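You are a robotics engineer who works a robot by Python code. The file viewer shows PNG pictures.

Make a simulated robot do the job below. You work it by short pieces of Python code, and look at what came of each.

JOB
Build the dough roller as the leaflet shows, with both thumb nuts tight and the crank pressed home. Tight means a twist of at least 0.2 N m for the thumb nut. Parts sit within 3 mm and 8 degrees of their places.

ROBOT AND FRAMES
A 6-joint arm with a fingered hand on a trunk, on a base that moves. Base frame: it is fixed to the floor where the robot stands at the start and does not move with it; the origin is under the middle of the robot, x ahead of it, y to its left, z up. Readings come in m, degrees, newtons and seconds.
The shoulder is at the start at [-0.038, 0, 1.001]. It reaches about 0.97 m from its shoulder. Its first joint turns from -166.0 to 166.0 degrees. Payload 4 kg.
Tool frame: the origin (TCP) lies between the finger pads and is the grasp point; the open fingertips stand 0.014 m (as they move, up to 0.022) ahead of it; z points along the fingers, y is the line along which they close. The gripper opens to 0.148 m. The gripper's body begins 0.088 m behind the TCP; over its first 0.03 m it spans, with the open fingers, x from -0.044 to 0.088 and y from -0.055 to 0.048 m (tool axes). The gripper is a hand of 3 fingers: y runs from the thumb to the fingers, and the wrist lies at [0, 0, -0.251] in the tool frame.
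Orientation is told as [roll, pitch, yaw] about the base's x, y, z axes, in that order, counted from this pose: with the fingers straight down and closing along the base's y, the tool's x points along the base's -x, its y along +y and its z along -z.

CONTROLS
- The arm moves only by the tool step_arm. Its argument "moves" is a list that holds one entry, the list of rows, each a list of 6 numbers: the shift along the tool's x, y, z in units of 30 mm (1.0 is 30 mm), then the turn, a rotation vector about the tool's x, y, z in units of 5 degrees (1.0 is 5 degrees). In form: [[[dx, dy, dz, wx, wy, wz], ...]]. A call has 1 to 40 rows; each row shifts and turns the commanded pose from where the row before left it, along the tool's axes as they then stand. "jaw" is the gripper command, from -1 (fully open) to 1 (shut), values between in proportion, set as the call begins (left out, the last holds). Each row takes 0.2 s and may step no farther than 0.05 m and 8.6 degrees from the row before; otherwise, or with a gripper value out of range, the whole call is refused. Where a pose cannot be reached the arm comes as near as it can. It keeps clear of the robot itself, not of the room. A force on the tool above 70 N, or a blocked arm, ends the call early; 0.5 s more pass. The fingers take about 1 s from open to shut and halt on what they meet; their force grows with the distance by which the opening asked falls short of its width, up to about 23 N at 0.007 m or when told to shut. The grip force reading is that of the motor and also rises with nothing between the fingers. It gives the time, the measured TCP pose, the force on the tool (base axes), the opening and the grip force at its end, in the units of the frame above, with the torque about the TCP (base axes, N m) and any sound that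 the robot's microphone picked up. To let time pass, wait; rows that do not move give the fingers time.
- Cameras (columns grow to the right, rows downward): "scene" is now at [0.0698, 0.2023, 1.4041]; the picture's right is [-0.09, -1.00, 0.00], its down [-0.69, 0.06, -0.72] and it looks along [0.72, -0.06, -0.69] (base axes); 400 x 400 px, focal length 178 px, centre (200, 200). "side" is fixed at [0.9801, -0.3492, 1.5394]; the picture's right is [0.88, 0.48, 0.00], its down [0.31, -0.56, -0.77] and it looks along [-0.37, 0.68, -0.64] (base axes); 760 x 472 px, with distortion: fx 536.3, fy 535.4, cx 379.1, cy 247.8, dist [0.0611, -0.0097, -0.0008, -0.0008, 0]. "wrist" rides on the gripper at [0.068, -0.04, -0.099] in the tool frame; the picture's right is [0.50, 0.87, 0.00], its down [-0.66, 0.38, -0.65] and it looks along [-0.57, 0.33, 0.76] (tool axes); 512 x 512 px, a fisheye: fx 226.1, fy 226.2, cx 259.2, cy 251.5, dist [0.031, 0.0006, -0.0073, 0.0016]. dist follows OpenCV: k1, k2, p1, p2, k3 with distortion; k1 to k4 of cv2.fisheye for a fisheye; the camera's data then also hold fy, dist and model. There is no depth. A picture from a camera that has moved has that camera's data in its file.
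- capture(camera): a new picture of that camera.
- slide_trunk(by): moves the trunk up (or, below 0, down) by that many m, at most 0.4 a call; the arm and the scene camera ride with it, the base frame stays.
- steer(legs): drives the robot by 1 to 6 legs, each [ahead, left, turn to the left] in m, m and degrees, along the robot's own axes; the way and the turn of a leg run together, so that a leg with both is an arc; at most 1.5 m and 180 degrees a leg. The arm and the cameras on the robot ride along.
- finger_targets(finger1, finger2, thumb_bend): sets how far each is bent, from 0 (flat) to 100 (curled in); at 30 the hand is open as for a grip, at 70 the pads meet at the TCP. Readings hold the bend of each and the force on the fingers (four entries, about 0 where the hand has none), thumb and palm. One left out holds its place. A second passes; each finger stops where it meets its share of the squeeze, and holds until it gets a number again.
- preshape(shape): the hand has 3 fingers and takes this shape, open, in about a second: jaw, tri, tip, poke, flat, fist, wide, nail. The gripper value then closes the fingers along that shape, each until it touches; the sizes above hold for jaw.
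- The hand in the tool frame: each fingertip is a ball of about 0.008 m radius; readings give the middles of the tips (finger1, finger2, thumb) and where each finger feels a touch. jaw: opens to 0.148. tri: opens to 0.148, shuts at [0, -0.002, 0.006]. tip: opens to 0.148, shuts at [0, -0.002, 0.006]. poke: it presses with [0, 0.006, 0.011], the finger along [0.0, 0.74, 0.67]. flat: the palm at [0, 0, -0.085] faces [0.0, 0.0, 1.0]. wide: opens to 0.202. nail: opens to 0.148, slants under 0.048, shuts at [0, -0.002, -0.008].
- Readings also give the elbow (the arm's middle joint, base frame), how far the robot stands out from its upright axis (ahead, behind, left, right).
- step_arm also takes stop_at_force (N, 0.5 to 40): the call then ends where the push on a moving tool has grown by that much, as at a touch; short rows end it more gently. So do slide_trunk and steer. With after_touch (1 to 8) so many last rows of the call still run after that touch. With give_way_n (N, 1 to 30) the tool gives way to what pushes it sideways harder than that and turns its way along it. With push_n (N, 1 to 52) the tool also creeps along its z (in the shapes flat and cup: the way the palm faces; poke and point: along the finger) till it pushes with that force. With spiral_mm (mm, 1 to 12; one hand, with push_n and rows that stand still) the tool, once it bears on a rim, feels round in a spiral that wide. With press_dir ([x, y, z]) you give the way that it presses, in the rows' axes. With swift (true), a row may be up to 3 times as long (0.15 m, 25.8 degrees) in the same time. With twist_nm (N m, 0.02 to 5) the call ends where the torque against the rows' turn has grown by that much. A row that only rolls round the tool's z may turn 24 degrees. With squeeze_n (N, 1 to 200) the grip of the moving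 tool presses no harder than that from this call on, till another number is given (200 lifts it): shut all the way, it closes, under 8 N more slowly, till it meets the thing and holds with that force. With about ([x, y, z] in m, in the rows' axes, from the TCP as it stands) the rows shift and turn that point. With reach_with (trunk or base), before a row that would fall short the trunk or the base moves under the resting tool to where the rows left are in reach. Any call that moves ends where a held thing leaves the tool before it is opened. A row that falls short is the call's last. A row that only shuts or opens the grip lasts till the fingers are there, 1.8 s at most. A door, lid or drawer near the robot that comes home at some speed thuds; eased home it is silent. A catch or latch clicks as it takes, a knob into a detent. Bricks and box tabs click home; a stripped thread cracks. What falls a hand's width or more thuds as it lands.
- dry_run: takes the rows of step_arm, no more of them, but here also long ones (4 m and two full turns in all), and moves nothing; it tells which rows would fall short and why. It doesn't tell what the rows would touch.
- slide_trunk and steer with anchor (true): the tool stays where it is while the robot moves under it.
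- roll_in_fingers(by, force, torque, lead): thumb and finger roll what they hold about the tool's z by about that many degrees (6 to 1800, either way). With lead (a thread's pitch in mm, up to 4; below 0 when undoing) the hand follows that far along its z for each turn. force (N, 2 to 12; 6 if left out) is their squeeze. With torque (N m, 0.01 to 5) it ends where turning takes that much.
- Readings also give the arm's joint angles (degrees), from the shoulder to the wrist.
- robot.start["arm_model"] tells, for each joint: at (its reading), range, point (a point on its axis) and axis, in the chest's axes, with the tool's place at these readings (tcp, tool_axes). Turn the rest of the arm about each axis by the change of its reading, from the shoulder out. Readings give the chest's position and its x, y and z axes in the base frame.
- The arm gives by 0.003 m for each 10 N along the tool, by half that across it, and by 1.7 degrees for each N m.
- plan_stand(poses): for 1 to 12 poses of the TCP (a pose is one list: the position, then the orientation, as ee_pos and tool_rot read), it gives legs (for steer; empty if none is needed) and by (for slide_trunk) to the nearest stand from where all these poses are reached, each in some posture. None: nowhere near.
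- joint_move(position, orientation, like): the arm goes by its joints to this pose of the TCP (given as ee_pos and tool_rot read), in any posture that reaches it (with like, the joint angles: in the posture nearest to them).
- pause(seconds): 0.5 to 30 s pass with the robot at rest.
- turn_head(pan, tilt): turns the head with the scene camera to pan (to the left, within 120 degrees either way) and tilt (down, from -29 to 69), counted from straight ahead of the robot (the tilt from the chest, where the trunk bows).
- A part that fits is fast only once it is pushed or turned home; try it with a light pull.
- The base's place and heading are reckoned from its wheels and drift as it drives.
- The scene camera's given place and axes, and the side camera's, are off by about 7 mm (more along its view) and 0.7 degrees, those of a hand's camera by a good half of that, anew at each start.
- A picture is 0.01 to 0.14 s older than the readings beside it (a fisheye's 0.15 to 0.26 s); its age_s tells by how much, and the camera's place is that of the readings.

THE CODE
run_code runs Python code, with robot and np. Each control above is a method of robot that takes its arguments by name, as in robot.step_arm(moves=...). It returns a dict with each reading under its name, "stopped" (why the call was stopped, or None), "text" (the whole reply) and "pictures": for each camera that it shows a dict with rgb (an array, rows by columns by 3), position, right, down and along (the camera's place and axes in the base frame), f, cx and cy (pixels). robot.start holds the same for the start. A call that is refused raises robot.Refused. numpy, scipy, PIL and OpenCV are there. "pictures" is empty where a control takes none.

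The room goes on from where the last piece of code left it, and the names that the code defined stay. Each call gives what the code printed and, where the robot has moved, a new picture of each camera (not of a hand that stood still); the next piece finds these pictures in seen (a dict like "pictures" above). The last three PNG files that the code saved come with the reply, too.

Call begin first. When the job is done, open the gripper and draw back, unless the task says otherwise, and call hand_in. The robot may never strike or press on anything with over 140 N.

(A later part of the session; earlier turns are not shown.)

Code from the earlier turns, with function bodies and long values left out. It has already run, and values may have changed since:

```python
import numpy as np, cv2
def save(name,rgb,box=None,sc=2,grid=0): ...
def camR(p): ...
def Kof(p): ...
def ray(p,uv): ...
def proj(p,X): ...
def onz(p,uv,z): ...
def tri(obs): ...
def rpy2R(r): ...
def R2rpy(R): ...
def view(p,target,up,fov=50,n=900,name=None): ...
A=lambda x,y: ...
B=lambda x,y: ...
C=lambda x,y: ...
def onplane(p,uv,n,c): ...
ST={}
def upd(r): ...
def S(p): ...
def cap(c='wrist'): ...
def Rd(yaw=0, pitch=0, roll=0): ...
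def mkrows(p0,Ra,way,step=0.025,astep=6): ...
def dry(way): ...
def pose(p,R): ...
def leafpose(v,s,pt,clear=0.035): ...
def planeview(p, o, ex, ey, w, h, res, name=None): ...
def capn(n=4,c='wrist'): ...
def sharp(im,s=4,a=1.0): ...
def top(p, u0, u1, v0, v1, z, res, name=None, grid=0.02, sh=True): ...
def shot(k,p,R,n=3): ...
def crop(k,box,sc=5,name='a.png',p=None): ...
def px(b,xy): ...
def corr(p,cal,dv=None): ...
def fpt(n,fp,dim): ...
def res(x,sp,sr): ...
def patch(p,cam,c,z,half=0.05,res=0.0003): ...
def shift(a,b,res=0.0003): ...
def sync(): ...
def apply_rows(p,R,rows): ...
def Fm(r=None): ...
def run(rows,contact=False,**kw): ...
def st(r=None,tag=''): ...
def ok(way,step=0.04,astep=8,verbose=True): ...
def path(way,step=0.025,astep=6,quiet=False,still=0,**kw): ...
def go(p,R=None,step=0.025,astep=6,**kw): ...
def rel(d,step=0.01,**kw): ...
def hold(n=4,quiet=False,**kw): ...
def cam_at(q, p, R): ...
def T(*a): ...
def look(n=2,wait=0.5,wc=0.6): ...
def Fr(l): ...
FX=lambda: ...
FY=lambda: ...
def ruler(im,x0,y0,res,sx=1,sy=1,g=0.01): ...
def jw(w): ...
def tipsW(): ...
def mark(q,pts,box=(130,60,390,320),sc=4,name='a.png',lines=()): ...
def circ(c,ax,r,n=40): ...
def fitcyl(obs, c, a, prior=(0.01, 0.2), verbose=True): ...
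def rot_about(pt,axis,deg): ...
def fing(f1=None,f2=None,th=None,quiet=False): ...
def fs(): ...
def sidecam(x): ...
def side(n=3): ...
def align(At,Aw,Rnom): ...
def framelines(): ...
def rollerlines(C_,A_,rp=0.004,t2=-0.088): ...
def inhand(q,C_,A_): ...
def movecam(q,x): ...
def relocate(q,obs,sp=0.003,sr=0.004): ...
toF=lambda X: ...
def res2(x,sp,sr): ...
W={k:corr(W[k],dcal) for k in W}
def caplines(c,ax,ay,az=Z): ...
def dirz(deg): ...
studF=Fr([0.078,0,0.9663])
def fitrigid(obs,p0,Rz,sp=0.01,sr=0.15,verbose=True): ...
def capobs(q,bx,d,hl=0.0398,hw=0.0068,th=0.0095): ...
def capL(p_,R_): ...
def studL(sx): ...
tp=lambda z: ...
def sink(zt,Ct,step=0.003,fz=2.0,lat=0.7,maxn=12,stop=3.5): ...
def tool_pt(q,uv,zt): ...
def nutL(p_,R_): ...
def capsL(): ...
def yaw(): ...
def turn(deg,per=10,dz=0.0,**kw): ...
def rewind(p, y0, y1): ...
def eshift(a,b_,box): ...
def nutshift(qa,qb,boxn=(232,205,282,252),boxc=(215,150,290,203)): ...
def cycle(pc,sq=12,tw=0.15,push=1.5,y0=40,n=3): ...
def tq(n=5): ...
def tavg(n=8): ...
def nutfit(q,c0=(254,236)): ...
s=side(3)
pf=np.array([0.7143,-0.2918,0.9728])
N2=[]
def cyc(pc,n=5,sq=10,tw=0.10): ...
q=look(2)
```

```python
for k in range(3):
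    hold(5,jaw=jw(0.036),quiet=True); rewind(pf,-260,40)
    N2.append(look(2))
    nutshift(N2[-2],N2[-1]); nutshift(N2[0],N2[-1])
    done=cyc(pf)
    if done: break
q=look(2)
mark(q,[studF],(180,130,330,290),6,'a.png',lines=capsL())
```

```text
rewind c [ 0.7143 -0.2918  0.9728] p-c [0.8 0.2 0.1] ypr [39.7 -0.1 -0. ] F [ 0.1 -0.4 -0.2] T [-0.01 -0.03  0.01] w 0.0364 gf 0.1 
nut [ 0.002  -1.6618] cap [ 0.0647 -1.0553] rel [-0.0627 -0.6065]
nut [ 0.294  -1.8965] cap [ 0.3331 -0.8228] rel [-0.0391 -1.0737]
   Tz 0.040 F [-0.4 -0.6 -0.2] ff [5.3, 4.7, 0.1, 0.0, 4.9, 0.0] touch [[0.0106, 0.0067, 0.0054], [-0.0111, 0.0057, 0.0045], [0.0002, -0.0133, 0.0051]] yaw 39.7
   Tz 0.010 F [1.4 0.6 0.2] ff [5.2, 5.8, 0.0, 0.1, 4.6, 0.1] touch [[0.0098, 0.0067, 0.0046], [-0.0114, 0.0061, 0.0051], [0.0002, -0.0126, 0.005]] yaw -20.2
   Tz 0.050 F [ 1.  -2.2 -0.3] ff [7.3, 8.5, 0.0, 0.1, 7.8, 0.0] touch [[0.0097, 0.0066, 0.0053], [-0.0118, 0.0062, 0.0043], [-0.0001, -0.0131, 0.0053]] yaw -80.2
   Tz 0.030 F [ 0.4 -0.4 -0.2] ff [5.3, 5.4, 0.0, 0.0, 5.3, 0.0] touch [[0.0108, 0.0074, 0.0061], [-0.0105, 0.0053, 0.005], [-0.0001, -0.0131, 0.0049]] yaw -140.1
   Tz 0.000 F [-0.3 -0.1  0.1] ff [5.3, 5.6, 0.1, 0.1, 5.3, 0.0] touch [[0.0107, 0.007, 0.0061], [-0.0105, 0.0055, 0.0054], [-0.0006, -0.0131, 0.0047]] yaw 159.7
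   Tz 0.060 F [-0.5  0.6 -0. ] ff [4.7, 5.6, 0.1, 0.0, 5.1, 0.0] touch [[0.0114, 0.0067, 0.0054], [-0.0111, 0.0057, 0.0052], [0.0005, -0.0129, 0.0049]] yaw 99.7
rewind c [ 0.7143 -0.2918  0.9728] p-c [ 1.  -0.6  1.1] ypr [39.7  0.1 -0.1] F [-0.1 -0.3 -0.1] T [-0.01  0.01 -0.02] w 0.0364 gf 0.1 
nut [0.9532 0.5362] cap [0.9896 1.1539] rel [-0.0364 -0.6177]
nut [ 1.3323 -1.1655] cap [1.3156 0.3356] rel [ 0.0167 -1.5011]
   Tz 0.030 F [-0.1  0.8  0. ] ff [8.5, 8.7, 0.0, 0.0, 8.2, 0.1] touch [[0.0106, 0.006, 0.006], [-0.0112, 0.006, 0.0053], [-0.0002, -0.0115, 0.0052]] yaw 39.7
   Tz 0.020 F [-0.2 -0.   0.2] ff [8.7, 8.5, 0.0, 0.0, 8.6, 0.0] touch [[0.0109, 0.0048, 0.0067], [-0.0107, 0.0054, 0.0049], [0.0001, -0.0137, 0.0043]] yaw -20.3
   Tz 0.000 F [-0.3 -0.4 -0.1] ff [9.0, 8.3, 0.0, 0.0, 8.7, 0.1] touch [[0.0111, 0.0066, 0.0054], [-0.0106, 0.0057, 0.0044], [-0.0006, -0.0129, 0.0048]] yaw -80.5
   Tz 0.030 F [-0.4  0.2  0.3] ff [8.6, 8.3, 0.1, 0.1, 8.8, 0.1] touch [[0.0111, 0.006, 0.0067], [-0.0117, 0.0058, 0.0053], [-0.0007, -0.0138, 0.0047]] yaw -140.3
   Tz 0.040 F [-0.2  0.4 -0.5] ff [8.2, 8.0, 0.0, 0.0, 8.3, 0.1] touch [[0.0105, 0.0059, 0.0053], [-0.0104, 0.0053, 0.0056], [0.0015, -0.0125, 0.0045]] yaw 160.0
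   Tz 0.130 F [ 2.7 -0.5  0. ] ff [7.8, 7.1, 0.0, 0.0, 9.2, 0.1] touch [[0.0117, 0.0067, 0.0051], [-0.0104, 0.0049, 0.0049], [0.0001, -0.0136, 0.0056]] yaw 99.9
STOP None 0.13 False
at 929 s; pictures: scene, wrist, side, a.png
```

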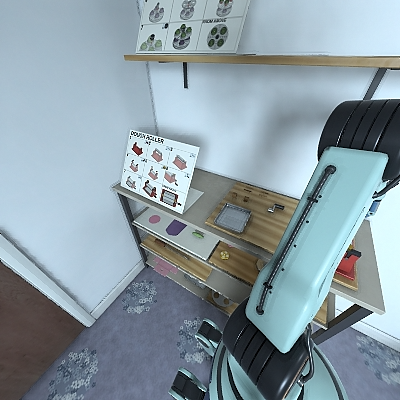

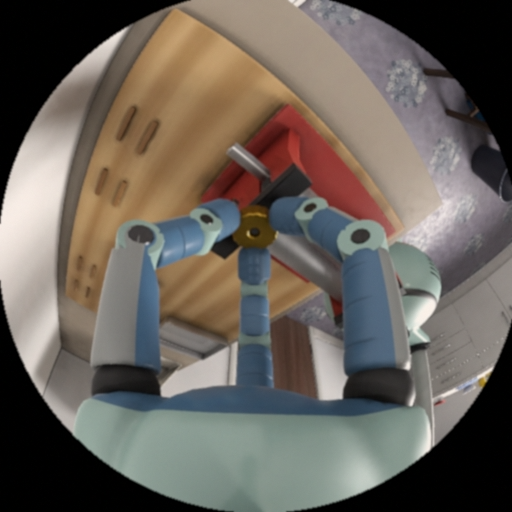

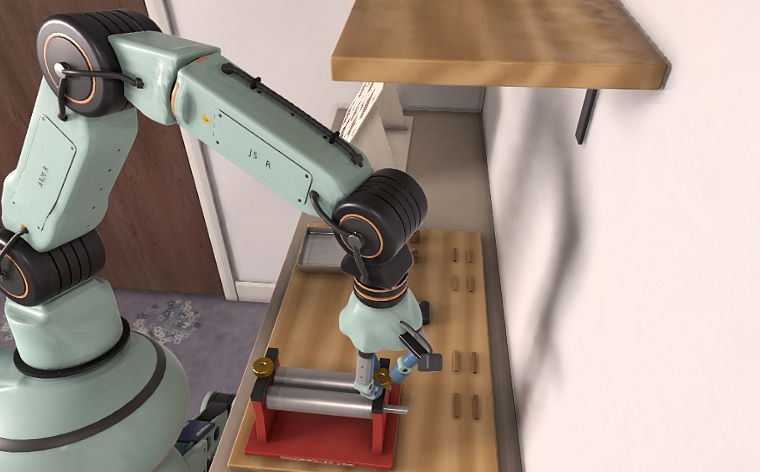

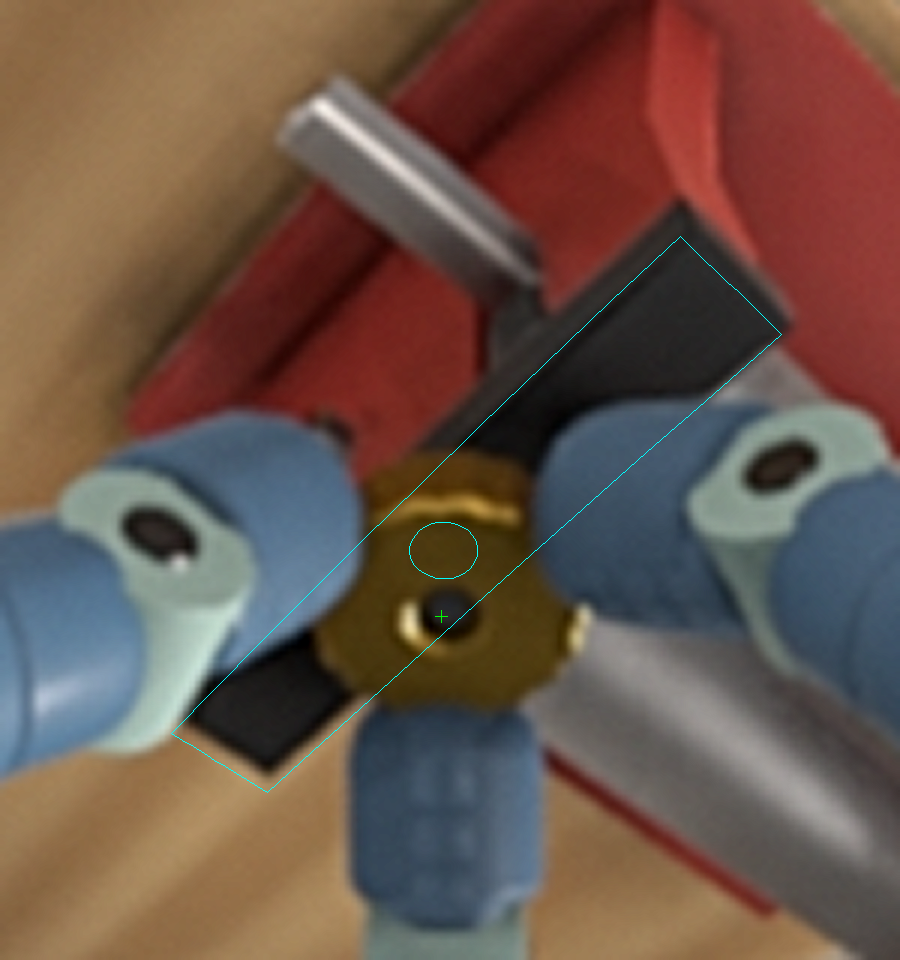

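```python
hold(5,jaw=jw(0.036),quiet=True); rewind(pf+[0,0,0.001],-260,-2)
hold(4,jaw=jw(0.030),quiet=True)
for z in (0.9728,0.9718,0.9708,0.9698):
    go(np.r_[pf[:2],z],Rd(-2),quiet=True,contact=True); print(z,ST['p']); tq(4)
    if ST['r'].get('touch') and any(t and t[2]>0.011 for t in ST['r']['touch']): break
q=look(2); W['n2l']=q
mark(q,[studF],(180,150,330,290),6,'a.png',lines=capsL())
```

```text
rewind c [ 0.7143 -0.2918  0.9738] p-c [-1.   0.8  2.1] ypr [-2.3 -0.2  0.1] F [-0.3  0.1  0.5] T [0.   0.   0.01] w 0.037 gf 0.1 
0.9728 [ 0.714  -0.2927  0.9738]
   Tz -0.020 F [-0.2  0.1 -0.1] ff [0.0, 0.1, 0.0, 0.0, 0.0, 0.0] touch None yaw -2.4
0.9718 [ 0.7154 -0.292   0.9729]
   Tz 0.010 F [-0.1 -0.2 -0.3] ff [0.0, 0.0, 0.0, 0.0, 0.0, 0.0] touch None yaw -2.4
0.9708 [ 0.7141 -0.2916  0.9706]
   Tz -0.010 F [-0.  -0.2  0.2] ff [0.1, 0.1, 0.1, 0.1, 0.2, 0.0] touch None yaw -2.4
0.9698 [ 0.7141 -0.2916  0.9704]
   Tz 0.000 F [ 0.3 -0.1  1.6] ff [0.0, 0.0, 0.0, 0.1, 1.7, 0.0] touch [None, None, [0.0014, -0.0248, 0.015]] yaw -2.4
at 946 s; pictures: scene, wrist, side, a.png
```

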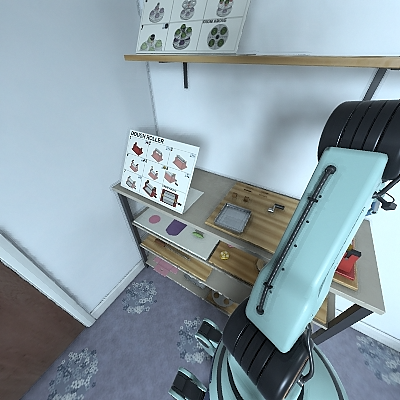

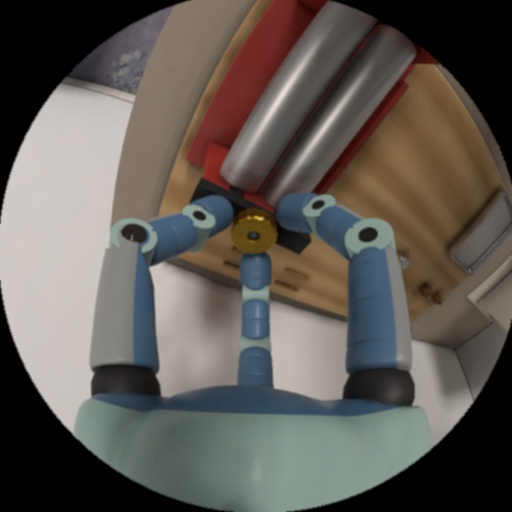

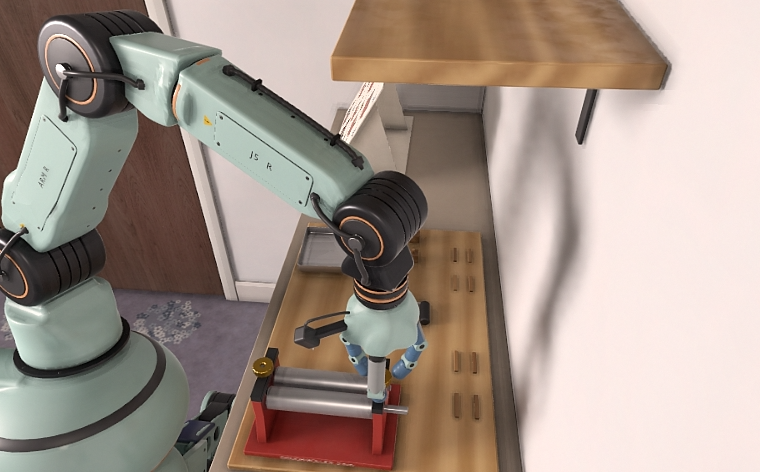

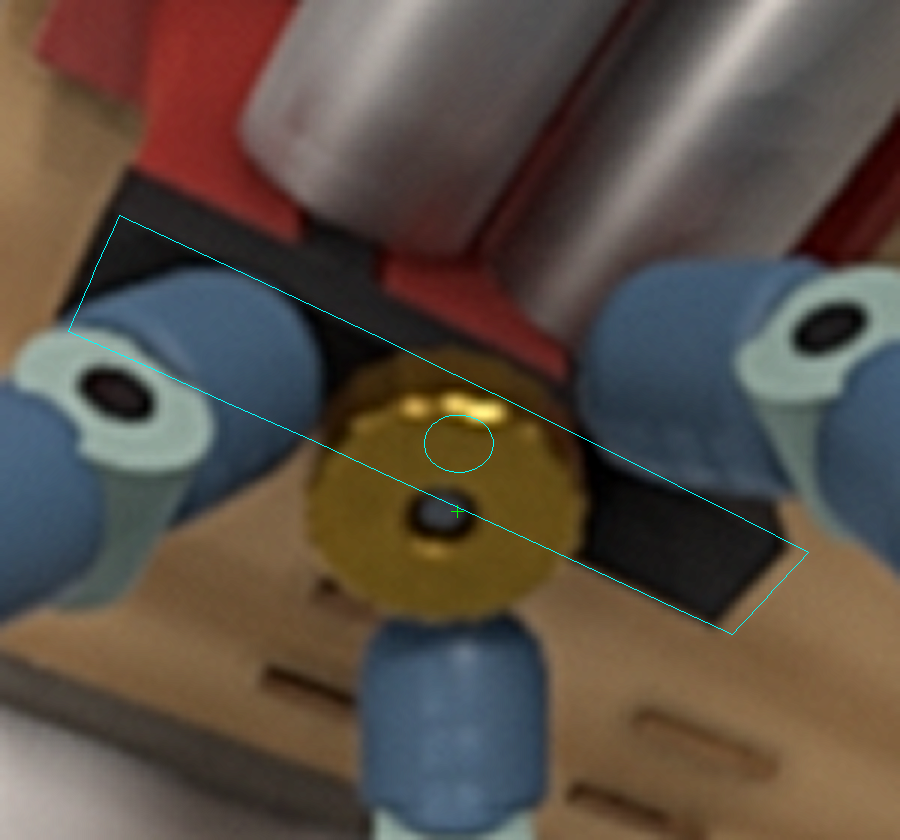

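```python
pfl=np.array([0.7145,-0.2921,0.9712])
go(pfl+[0,0,0.002],Rd(-2),quiet=True,contact=True)
go(pfl+[0,0,0.002],Rd(20),quiet=True,contact=True)
go(pfl,Rd(20),quiet=True,contact=True); tq(3)
hold(5,jaw=jw(0.024),quiet=True,squeeze_n=12); tq(2); hold(6,jaw=jw(0.010),quiet=True,squeeze_n=18); fs(); tq(4)
for i in range(16):
    r=run([[0,0,0,0,0,0.6]]*2,contact=True); t=tavg(4)
    low=any(x and x[2]>0.008 for x in (ST['r'].get('touch') or []))
    if t>0.30 or abs(Fm()[2])>3 or low or r['stopped']: break
t=tavg(8); print(ST['r']['text'][:300])
```

```text
Tz -0.010 F [-0.1  0.3  0.2] ff [0.0, 0.0, 0.1, 0.0, 0.0, 0.0] touch None yaw 19.6
   Tz -0.050 F [-0.6  0.8 -0.2] ff [7.8, 8.1, 0.0, 0.0, 6.8, 0.0] touch [[0.0108, 0.0064, 0.0048], [-0.0106, 0.0072, 0.0036], [-0.0009, -0.0134, 0.004]] yaw 19.5
   bend [66.0, 65.0, 63.0] ff [14.0, 14.2, 0.0, 0.0, 12.8, 0.1] tips [[14.9, 8.7, 4.0], [-16.4, 8.8, 4.0], [0.3, -18.0, 4.2]] F [-0.6  0.7 -0. ]
   Tz -0.070 F [-0.5  0.9  0.1] ff [14.1, 14.4, 0.1, 0.1, 12.9, 0.1] touch [[0.0112, 0.0064, 0.004], [-0.0111, 0.0072, 0.0037], [-0.0012, -0.013, 0.0031]] yaw 19.4
   Tz mean 0.015 [-0.02  0.01  0.06  0.01] F [-1.1  1.9 -0.1] [15.8, 14.4, 0.0, 0.0, 12.1, 0.0] [[0.012, 0.0059, 0.0062], [-0.0102, 0.008, 0.0034], [0.0005, -0.013, 0.0032]] yaw 13.7 
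   Tz mean 0.173 [0.17 0.19 0.16 0.17] F [0.5 2.2 0.4] [13.8, 15.4, 0.1, 0.0, 12.3, 0.0] [[0.0102, 0.0065, 0.0036], [-0.0118, 0.0071, 0.0037], [-0.0003, -0.0131, 0.0038]] yaw 7.8 
   Tz mean 0.163 [0.18 0.16 0.16 0.15] F [1.6 1.7 0.4] [13.6, 15.3, 0.1, 0.1, 12.9, 0.0] [[0.0095, 0.0063, 0.0044], [-0.0113, 0.0068, 0.0048], [0.0002, -0.0127, 0.0042]] yaw 1.9 
   Tz mean 0.180 [0.21 0.16 0.18 0.17] F [-1.6  3.  -0. ] [15.8, 15.1, 0.0, 0.0, 13.4, 0.0] [[0.0113, 0.0059, 0.0043], [-0.0112, 0.0055, 0.0034], [-0.0002, -0.0133, 0.0037]] yaw -4.1 
   Tz mean 0.200 [0.2  0.22 0.19 0.19] F [-1.6  2.4  0.1] [15.8, 13.6, 0.0, 0.0, 12.7, 0.0] [[0.0111, 0.0063, 0.0053], [-0.011, 0.0062, 0.0038], [-0.0004, -0.0132, 0.0034]] yaw -9.8 
   Tz mean 0.230 [0.21 0.24 0.22 0.25] F [-0.3  0.7  0. ] [15.7, 15.0, 0.0, 0.1, 13.8, 0.1] [[0.0093, 0.0055, 0.0038], [-0.0117, 0.006, 0.0038], [0.0001, -0.0133, 0.0041]] yaw -15.9 
   Tz mean 0.247 [0.23 0.26 0.26 0.24] F [-0.7  0.8 -0. ] [15.3, 14.4, 0.1, 0.0, 13.2, 0.0] [[0.0103, 0.0073, 0.0041], [-0.0114, 0.0063, 0.0042], [0.0003, -0.0128, 0.004]] yaw -21.9 
   Tz mean 0.258 [0.27 0.24 0.26 0.26] F [-0.1  0.5 -0.3] [15.1, 14.8, 0.0, 0.0, 13.8, 0.1] [[0.0102, 0.0078, 0.0038], [-0.0115, 0.0066, 0.0039], [0.001, -0.0127, 0.0041]] yaw -27.8 
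   Tz mean 0.302 [0.31 0.29 0.3  0.31] F [-0.1  0.2  0.1] [15.2, 15.0, 0.0, 0.1, 14.3, 0.0] [[0.0102, 0.0066, 0.0043], [-0.0111, 0.0068, 0.0043], [0.001, -0.0135, 0.0035]] yaw -33.8 
   Tz mean 0.283 [0.28 0.31 0.28 0.29 0.25 0.28 0.29 0.28] F [ 0.2  0.3 -0. ] [14.8, 15.4, 0.0, 0.0, 14.1, 0.0] [[0.0098, 0.007, 0.0049], [-0.0112, 0.006, 0.0041], [0.0006, -0.0129, 0.004]] yaw -33.9 
clock: 993.5
ee_pos: [0.7723, 0.0146, 0.9724]
tool_rot: [-0.1, 0.0, -10.6]
force: [-0.2, 1.0, 0.1]
mean force: [0.04, 0.3, -0.05]
ft_torque: [-0.04, -0.01, 0.28]
gripper_width: 0.027
gripper_force: 18.5
shape: tip
bend: [66.0, 66.0, 63.0]
finger forces: [14.8, 15.4, 0.0, 0.0, 14.1, 0.0]
fingertips:
at 993 s; pictures: scene, wrist, side
```

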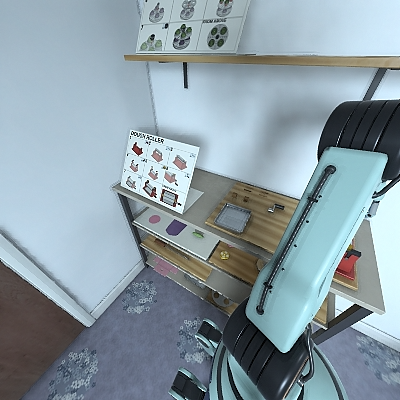

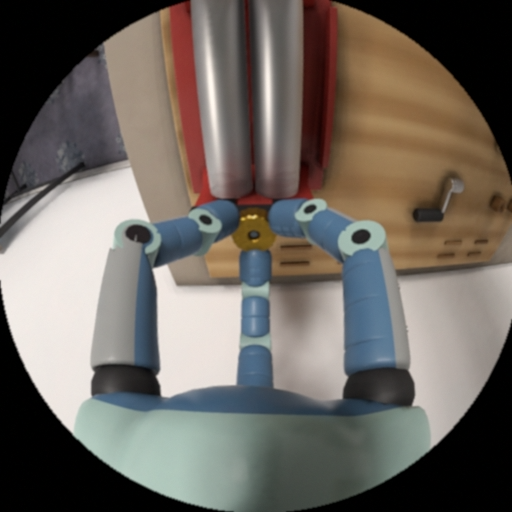

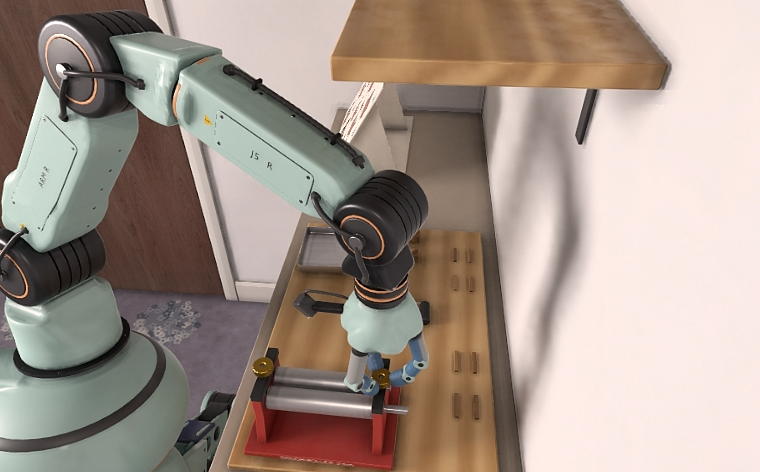

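```python
r=run([[0,0,0,0,0,0.7]]*2,contact=True); t=tavg(8)
hold(6,jaw=jw(0.042),quiet=True); tq(2)
rel([0,0,0.04],contact=True,quiet=True)
if ST['r']['stopped']: go(np.r_[pfl[:2],1.012],None,contact=True)
hold(5,jaw=jw(0.11),quiet=True)
path([(np.array([0.72,-0.31,1.0]),Rd(-150)),(np.array([0.735,-0.31,0.99]),Rd(-212))])
q=look(3); W['s1']=q
mark(q,[],(140,100,380,340),4,'a.png',lines=capsL())
s=side(3); W['sideN']=s
mark(s,[],(230,330,420,472),5,'b.png',lines=capsL())
```

```text
Tz mean 0.300 [0.32 0.29 0.28 0.32 0.31 0.29 0.29 0.3 ] F [0.3 1.1 0.3] [15.3, 15.7, 0.0, 0.0, 14.0, 0.0] [[0.0095, 0.007, 0.0048], [-0.0109, 0.0066, 0.0041], [0.0014, -0.0133, 0.0045]] yaw -40.9 
   Tz 0.020 F [-0.  -0.1 -0.2] ff [0.0, 0.0, 0.0, 0.0, 0.0, 0.1] touch None yaw -41.4
 c [ 0.7349 -0.31    0.9898] p-c [-0.5  0.2 -0.9] ypr [147.6   0.1  -0.4] F [0.  0.1 0.5] T [-0.04  0.02 -0.02] w 0.1076 gf 0.0
at 1014 s; pictures: scene, wrist, side, a.png, b.png
```

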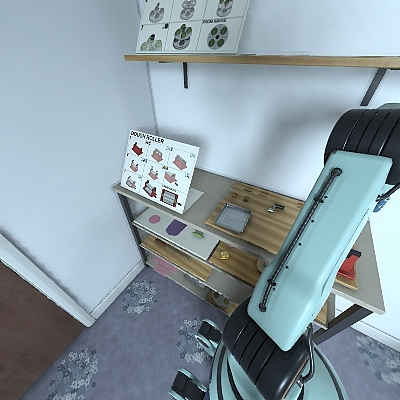

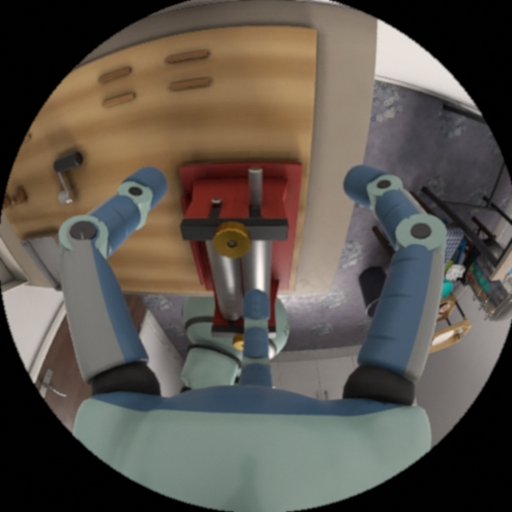

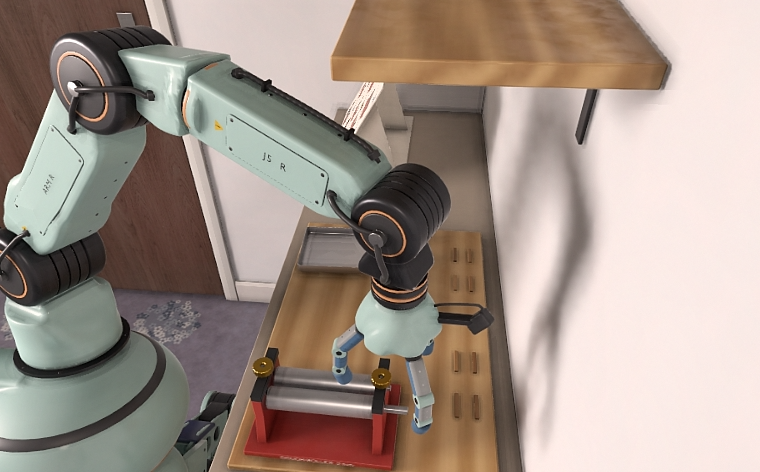

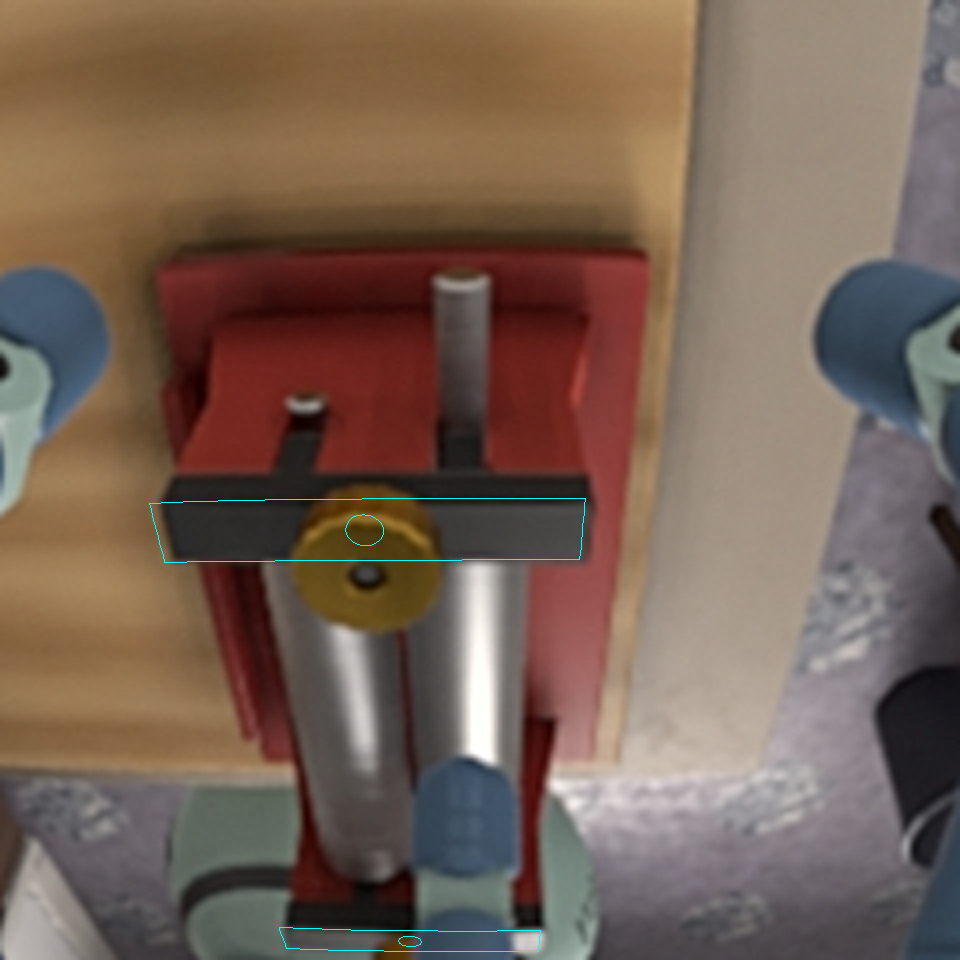

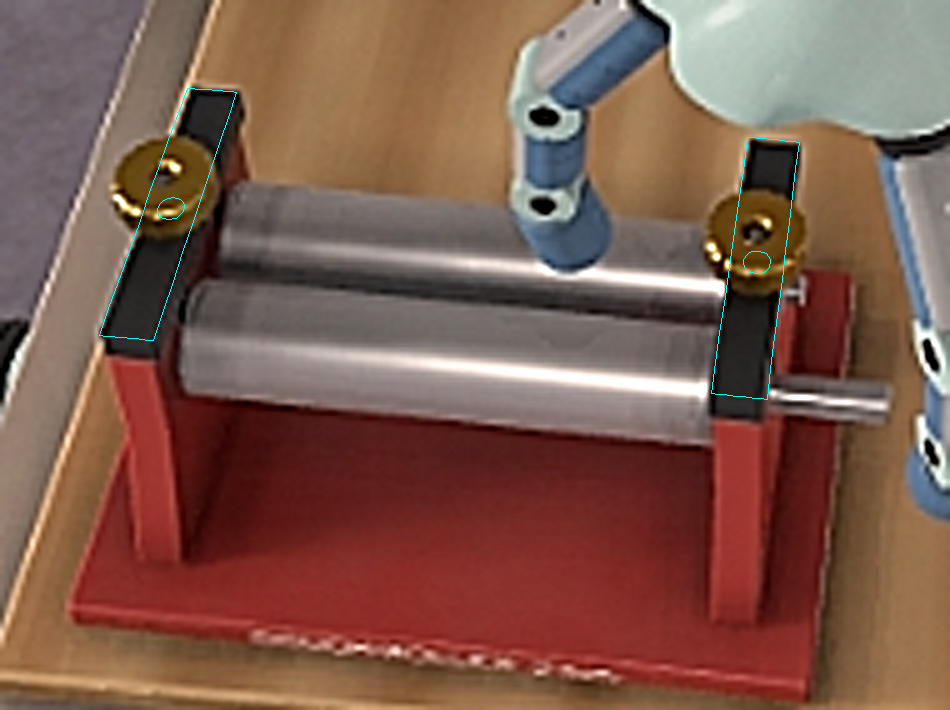

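```python
path([(np.array([0.765,-0.30,0.985]),Rd(-280))])
q=look(3); W['s2']=q
path([(np.array([0.80,-0.31,0.985]),Rd(-212)),(np.array([0.80,-0.31,0.955]),Rd(-212))])
q=look(3); W['s3']=q
SE=Fr([0.115,-0.0165,0.9245])
for k,n in (('s2','a.png'),('s3','b.png'),('sideN','c.png')):
    c=proj(W[k],SE).astype(int); h=40 if k!='sideN' else 25
    box=(c[0]-h,c[1]-h,c[0]+h,c[1]+h); print(k,box)
    mark(W[k],[SE],box,800//(2*h),n,lines=[circ(SE,FX(),0.005),circ(SE-FX()*0.0315,FX(),0.005)])
```

```text
c [ 0.7649 -0.3     0.9851] p-c [-0.8 -0.3  0.7] ypr [79.8 -0.3  0. ] F [-0.1  0.  -0.3] T [-0.02  0.03  0.01] w 0.1076 gf 0.1 
 c [ 0.7998 -0.3103  0.9548] p-c [-1.3 -1.9 -1.3] ypr [147.6   0.2  -0.3] F [0.4 0.1 0.8] T [0.03 0.04 0.11] w 0.1075 gf 0.0 
    {'touch': [None, [-0.0693, 0.0325, -0.015], None]}
s2 (np.int64(236), np.int64(147), np.int64(316), np.int64(227))
s3 (np.int64(215), np.int64(223), np.int64(295), np.int64(303))
sideN (np.int64(382), np.int64(384), np.int64(432), np.int64(434))
at 1021 s; pictures: scene, wrist, side, a.png, b.png, c.png
```

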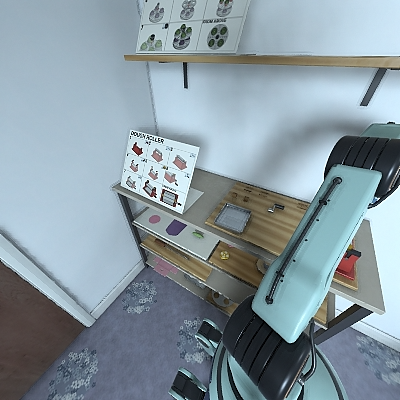

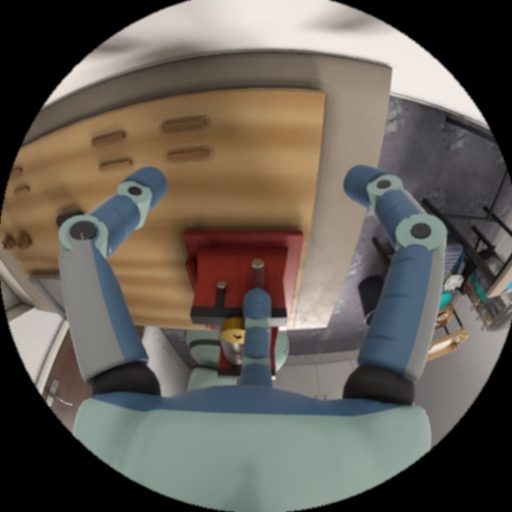

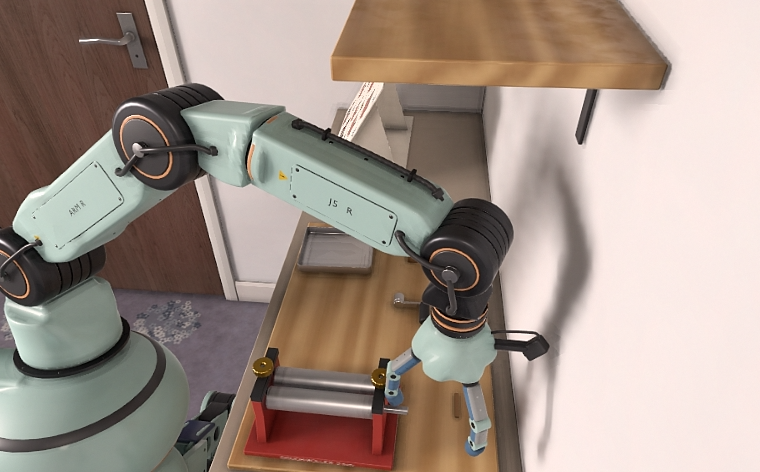

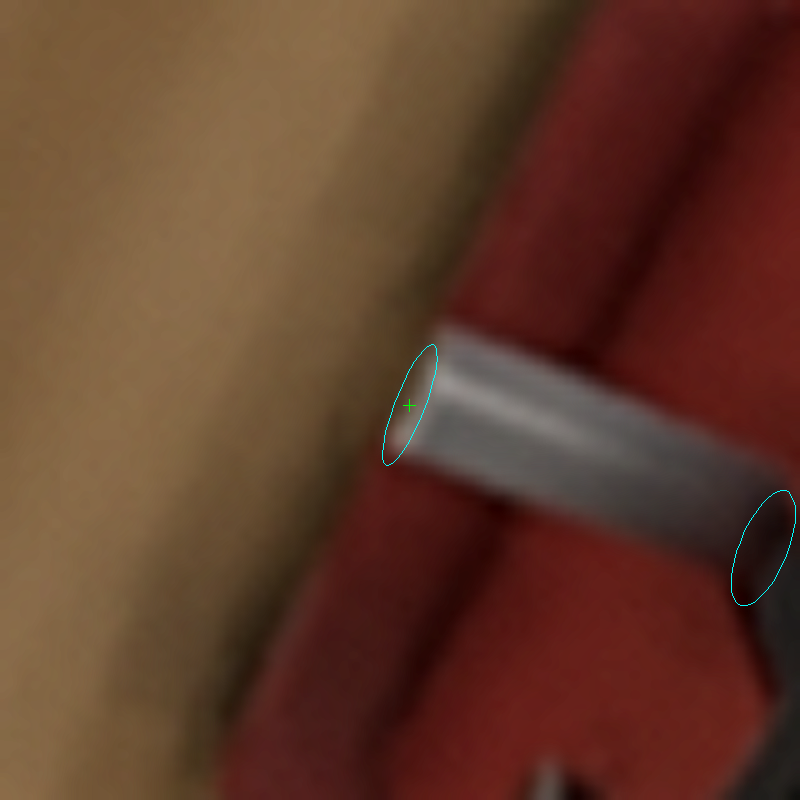

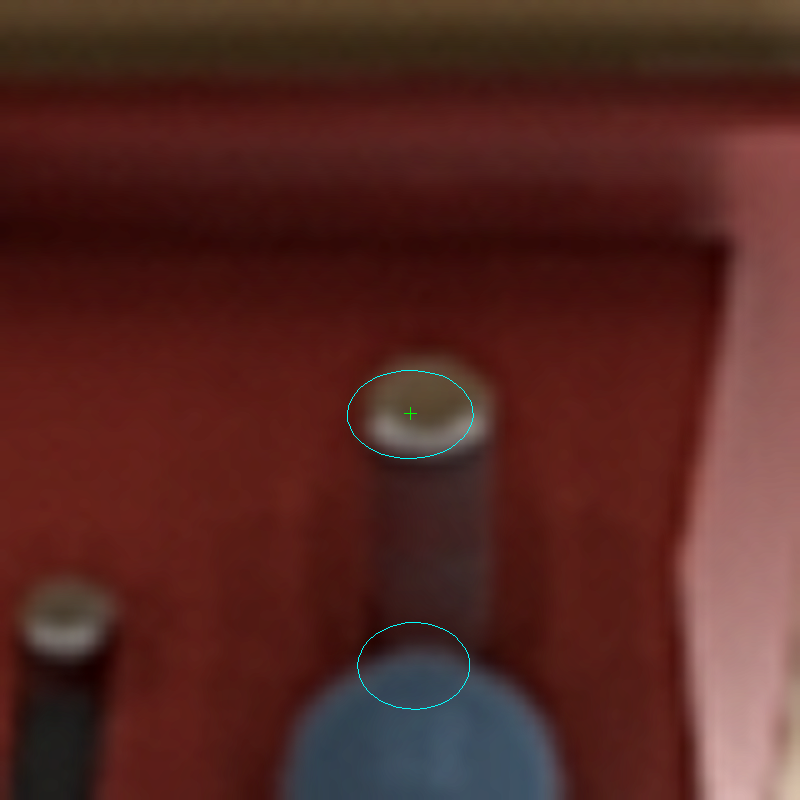

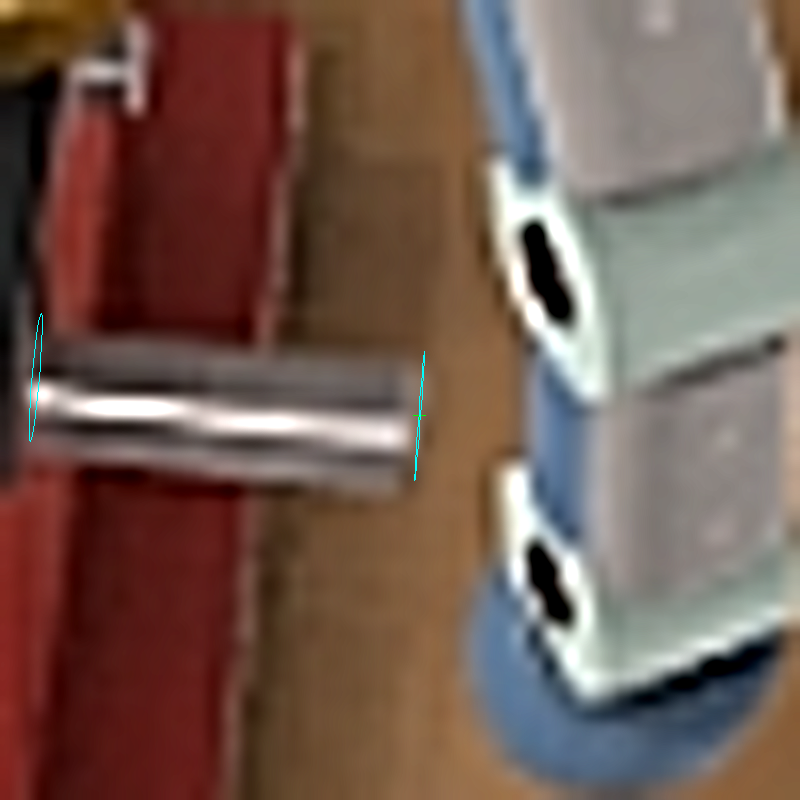

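```python
rel([0,0,0.05],contact=True)
obs=[(W['s2'],px((236,147,10),(418,392))),(W['s3'],px((215,223,10),(428,404))),(W['sideN'],px((382,384,16),(412,425))),(W['s1'],px((140,100,4),(462,278)))]
SE,e=tri(obs); print(SE,toF(SE),e)
path([(np.array([0.76,-0.25,1.01]),Rd(-212)),(np.array([0.75,-0.12,0.98]),Rd(-160)),(np.array([0.745,-0.05,0.915]),Rd(-120))])
q=look(3); W['c1']=q
top(q,0.70,0.81,-0.125,-0.015,0.863,0.000125,'a.png',grid=0.01)
path([(np.array([0.745,-0.06,0.915]),Rd(-30))])
q=look(3); W['c2']=q
top(q,0.70,0.81,-0.125,-0.015,0.863,0.000125,'b.png',grid=0.01)
path([(np.array([0.75,-0.06,0.915]),Rd(40))])
q=look(3); W['c3']=q
top(q,0.70,0.81,-0.125,-0.015,0.863,0.000125,'c.png',grid=0.01)
```

```text
c [ 0.7998 -0.3103  1.0048] p-c [-1.5 -1.4 -0.3] ypr [147.5   0.   -0.2] F [ 0.2 -0.2  0.3] T [ 0.02 -0.01 -0.03] w 0.1098 gf 0.1 
[ 0.7505 -0.3096  0.9238] [ 0.1147 -0.0176  0.9238] [[0.0, -0.1], [-0.4, 0.6], [0.2, 0.4], [-0.3, -0.1]]
 c [ 0.7452 -0.0497  0.915 ] p-c [0.9 2.  0.2] ypr [-120.4   -0.2   -0.3] F [-0.4  0.1  0.1] T [ 0.03 -0.03 -0.02] w 0.1098 gf 0.2 
 c [ 0.7452 -0.06    0.9152] p-c [1.2 0.1 0.9] ypr [-30.3  -0.4   0.1] F [-0.1 -0.3 -0.3] T [ 0.04 -0.01  0.01] w 0.1098 gf 0.1 
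 c [ 0.7498 -0.0599  0.9151] p-c [-1.2  0.7  0.9] ypr [39.9  0.2 -0.1] F [-0.6 -0.3 -0.1] T [ 0.02 -0.01  0.01] w 0.1098 gf 0.1
at 1035 s; pictures: scene, wrist, side, a.png, b.png, c.png
```

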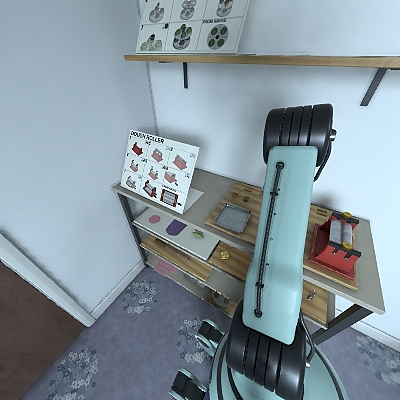

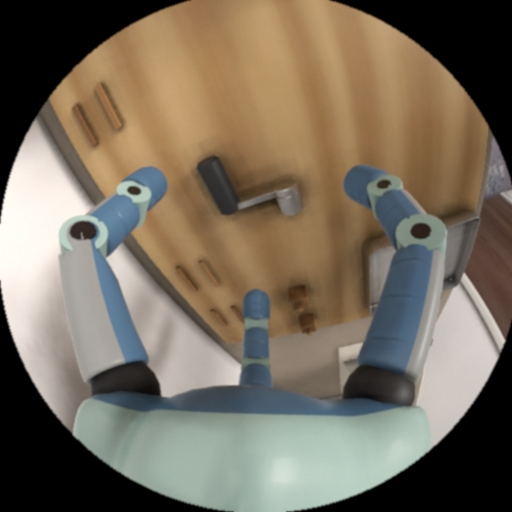

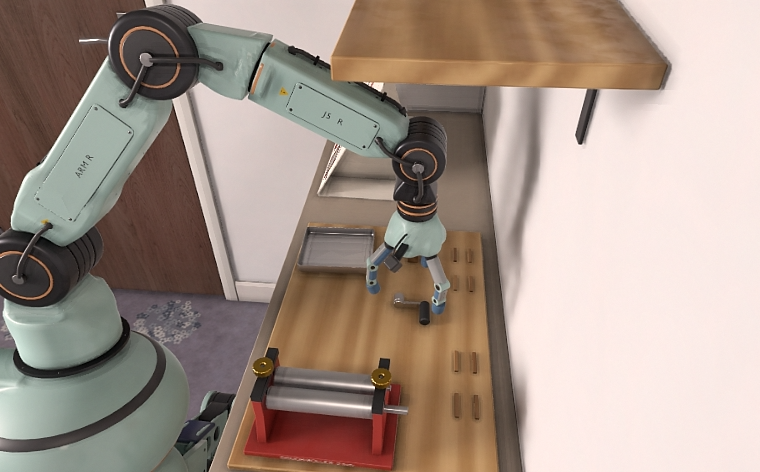

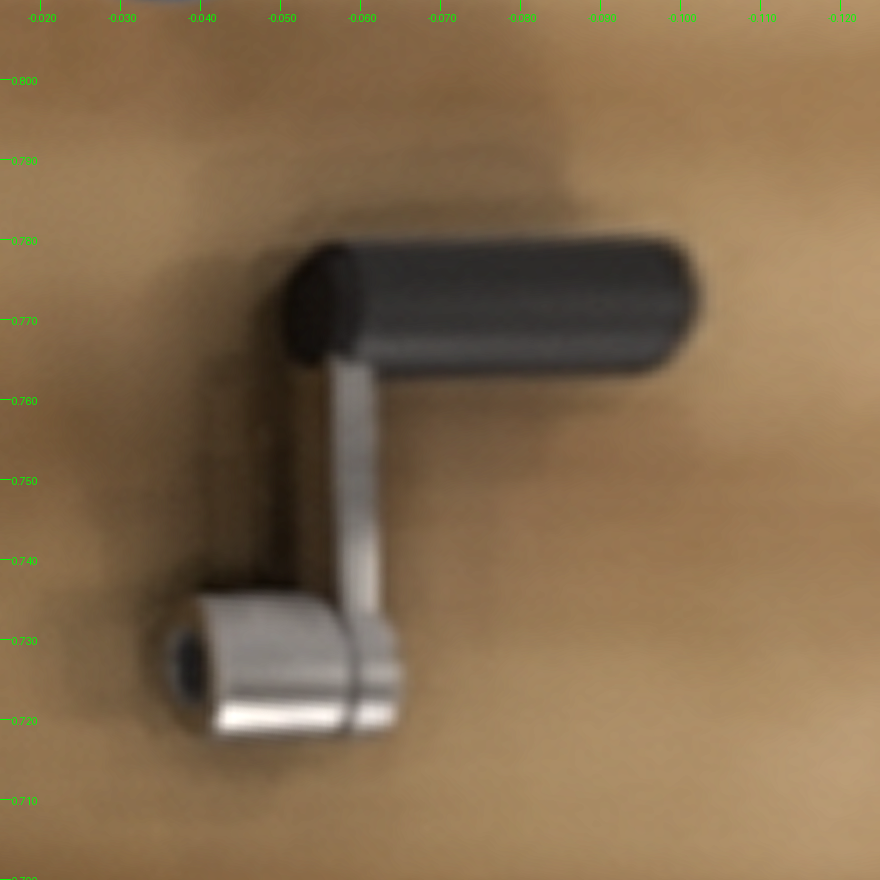

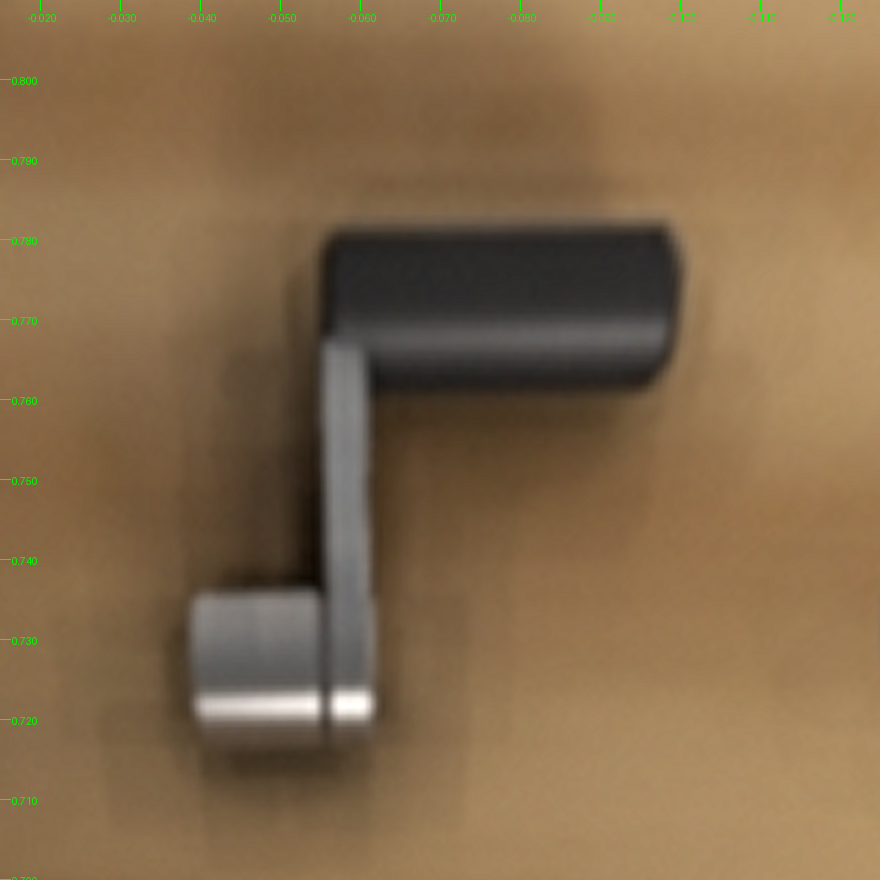

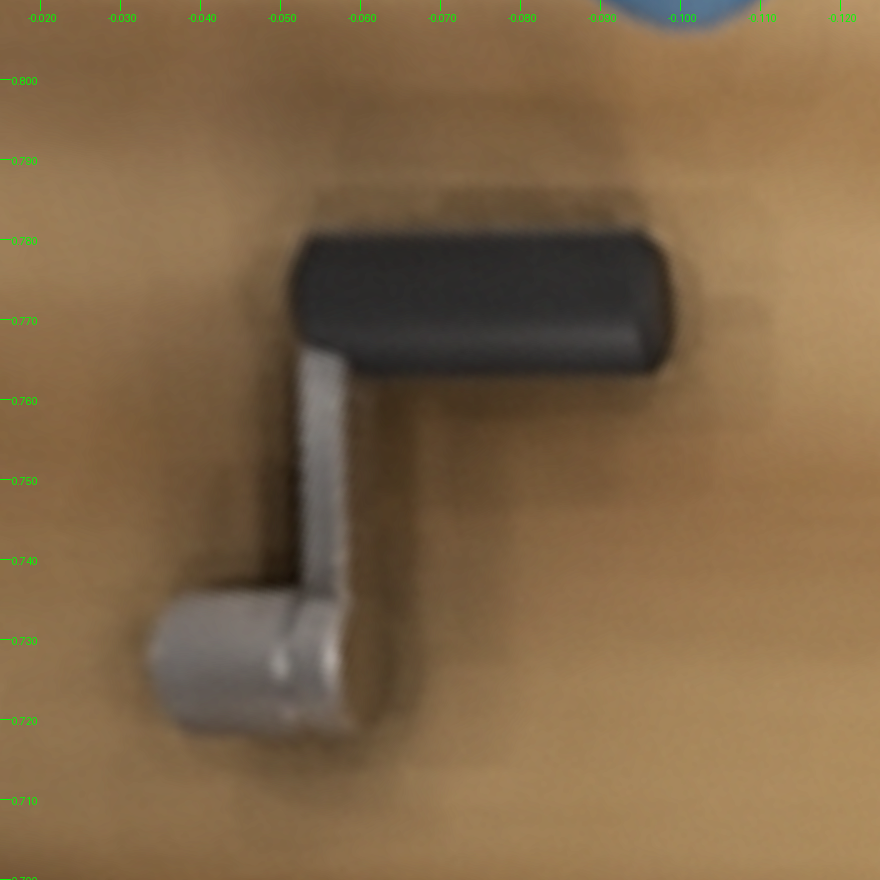

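```python
def crankL(O,a,b,rh=0.0088,rk=0.008,Lb=0.045):
    O=np.array(O,float); a=np.array(a,float); b=np.array(b,float); c=np.cross(a,b)
    L=[circ(O,a,rh),circ(O,a,0.0055),circ(O-a*0.016,a,rh),circ(O-a*0.0225,a,rh),circ(O+b*Lb-a*0.0165,a,rk),circ(O+b*Lb-a*0.0605,a,rk)]
    L.append(np.array([O+a*0.002,O-a*0.025])); L.append(np.array([O+b*Lb-a*0.0165,O+b*Lb-a*0.0605]))
    return L
th=np.radians(0.8)
CA=np.array([-np.sin(th),np.cos(th),0]); CB=np.array([np.cos(th),np.sin(th),-0.018]); CB/=np.linalg.norm(CB)
CO=np.array([0.7267,-0.0385,0.8618])
for k,n in (('c1','a.png'),('c2','b.png'),('c3','c.png')):
    c=proj(W[k],CO+CB*0.022-CA*0.03).astype(int); h=64
    box=(int(c[0]-h),int(c[1]-h),int(c[0]+h),int(c[1]+h)); print(k,box)
    mark(W[k],[],box,7,n,lines=crankL(CO,CA,CB))
```

```text
c1 (196, 151, 324, 279)
c2 (180, 134, 308, 262)
c3 (188, 119, 316, 247)
at 1035 s; pictures: a.png, b.png, c.png
```

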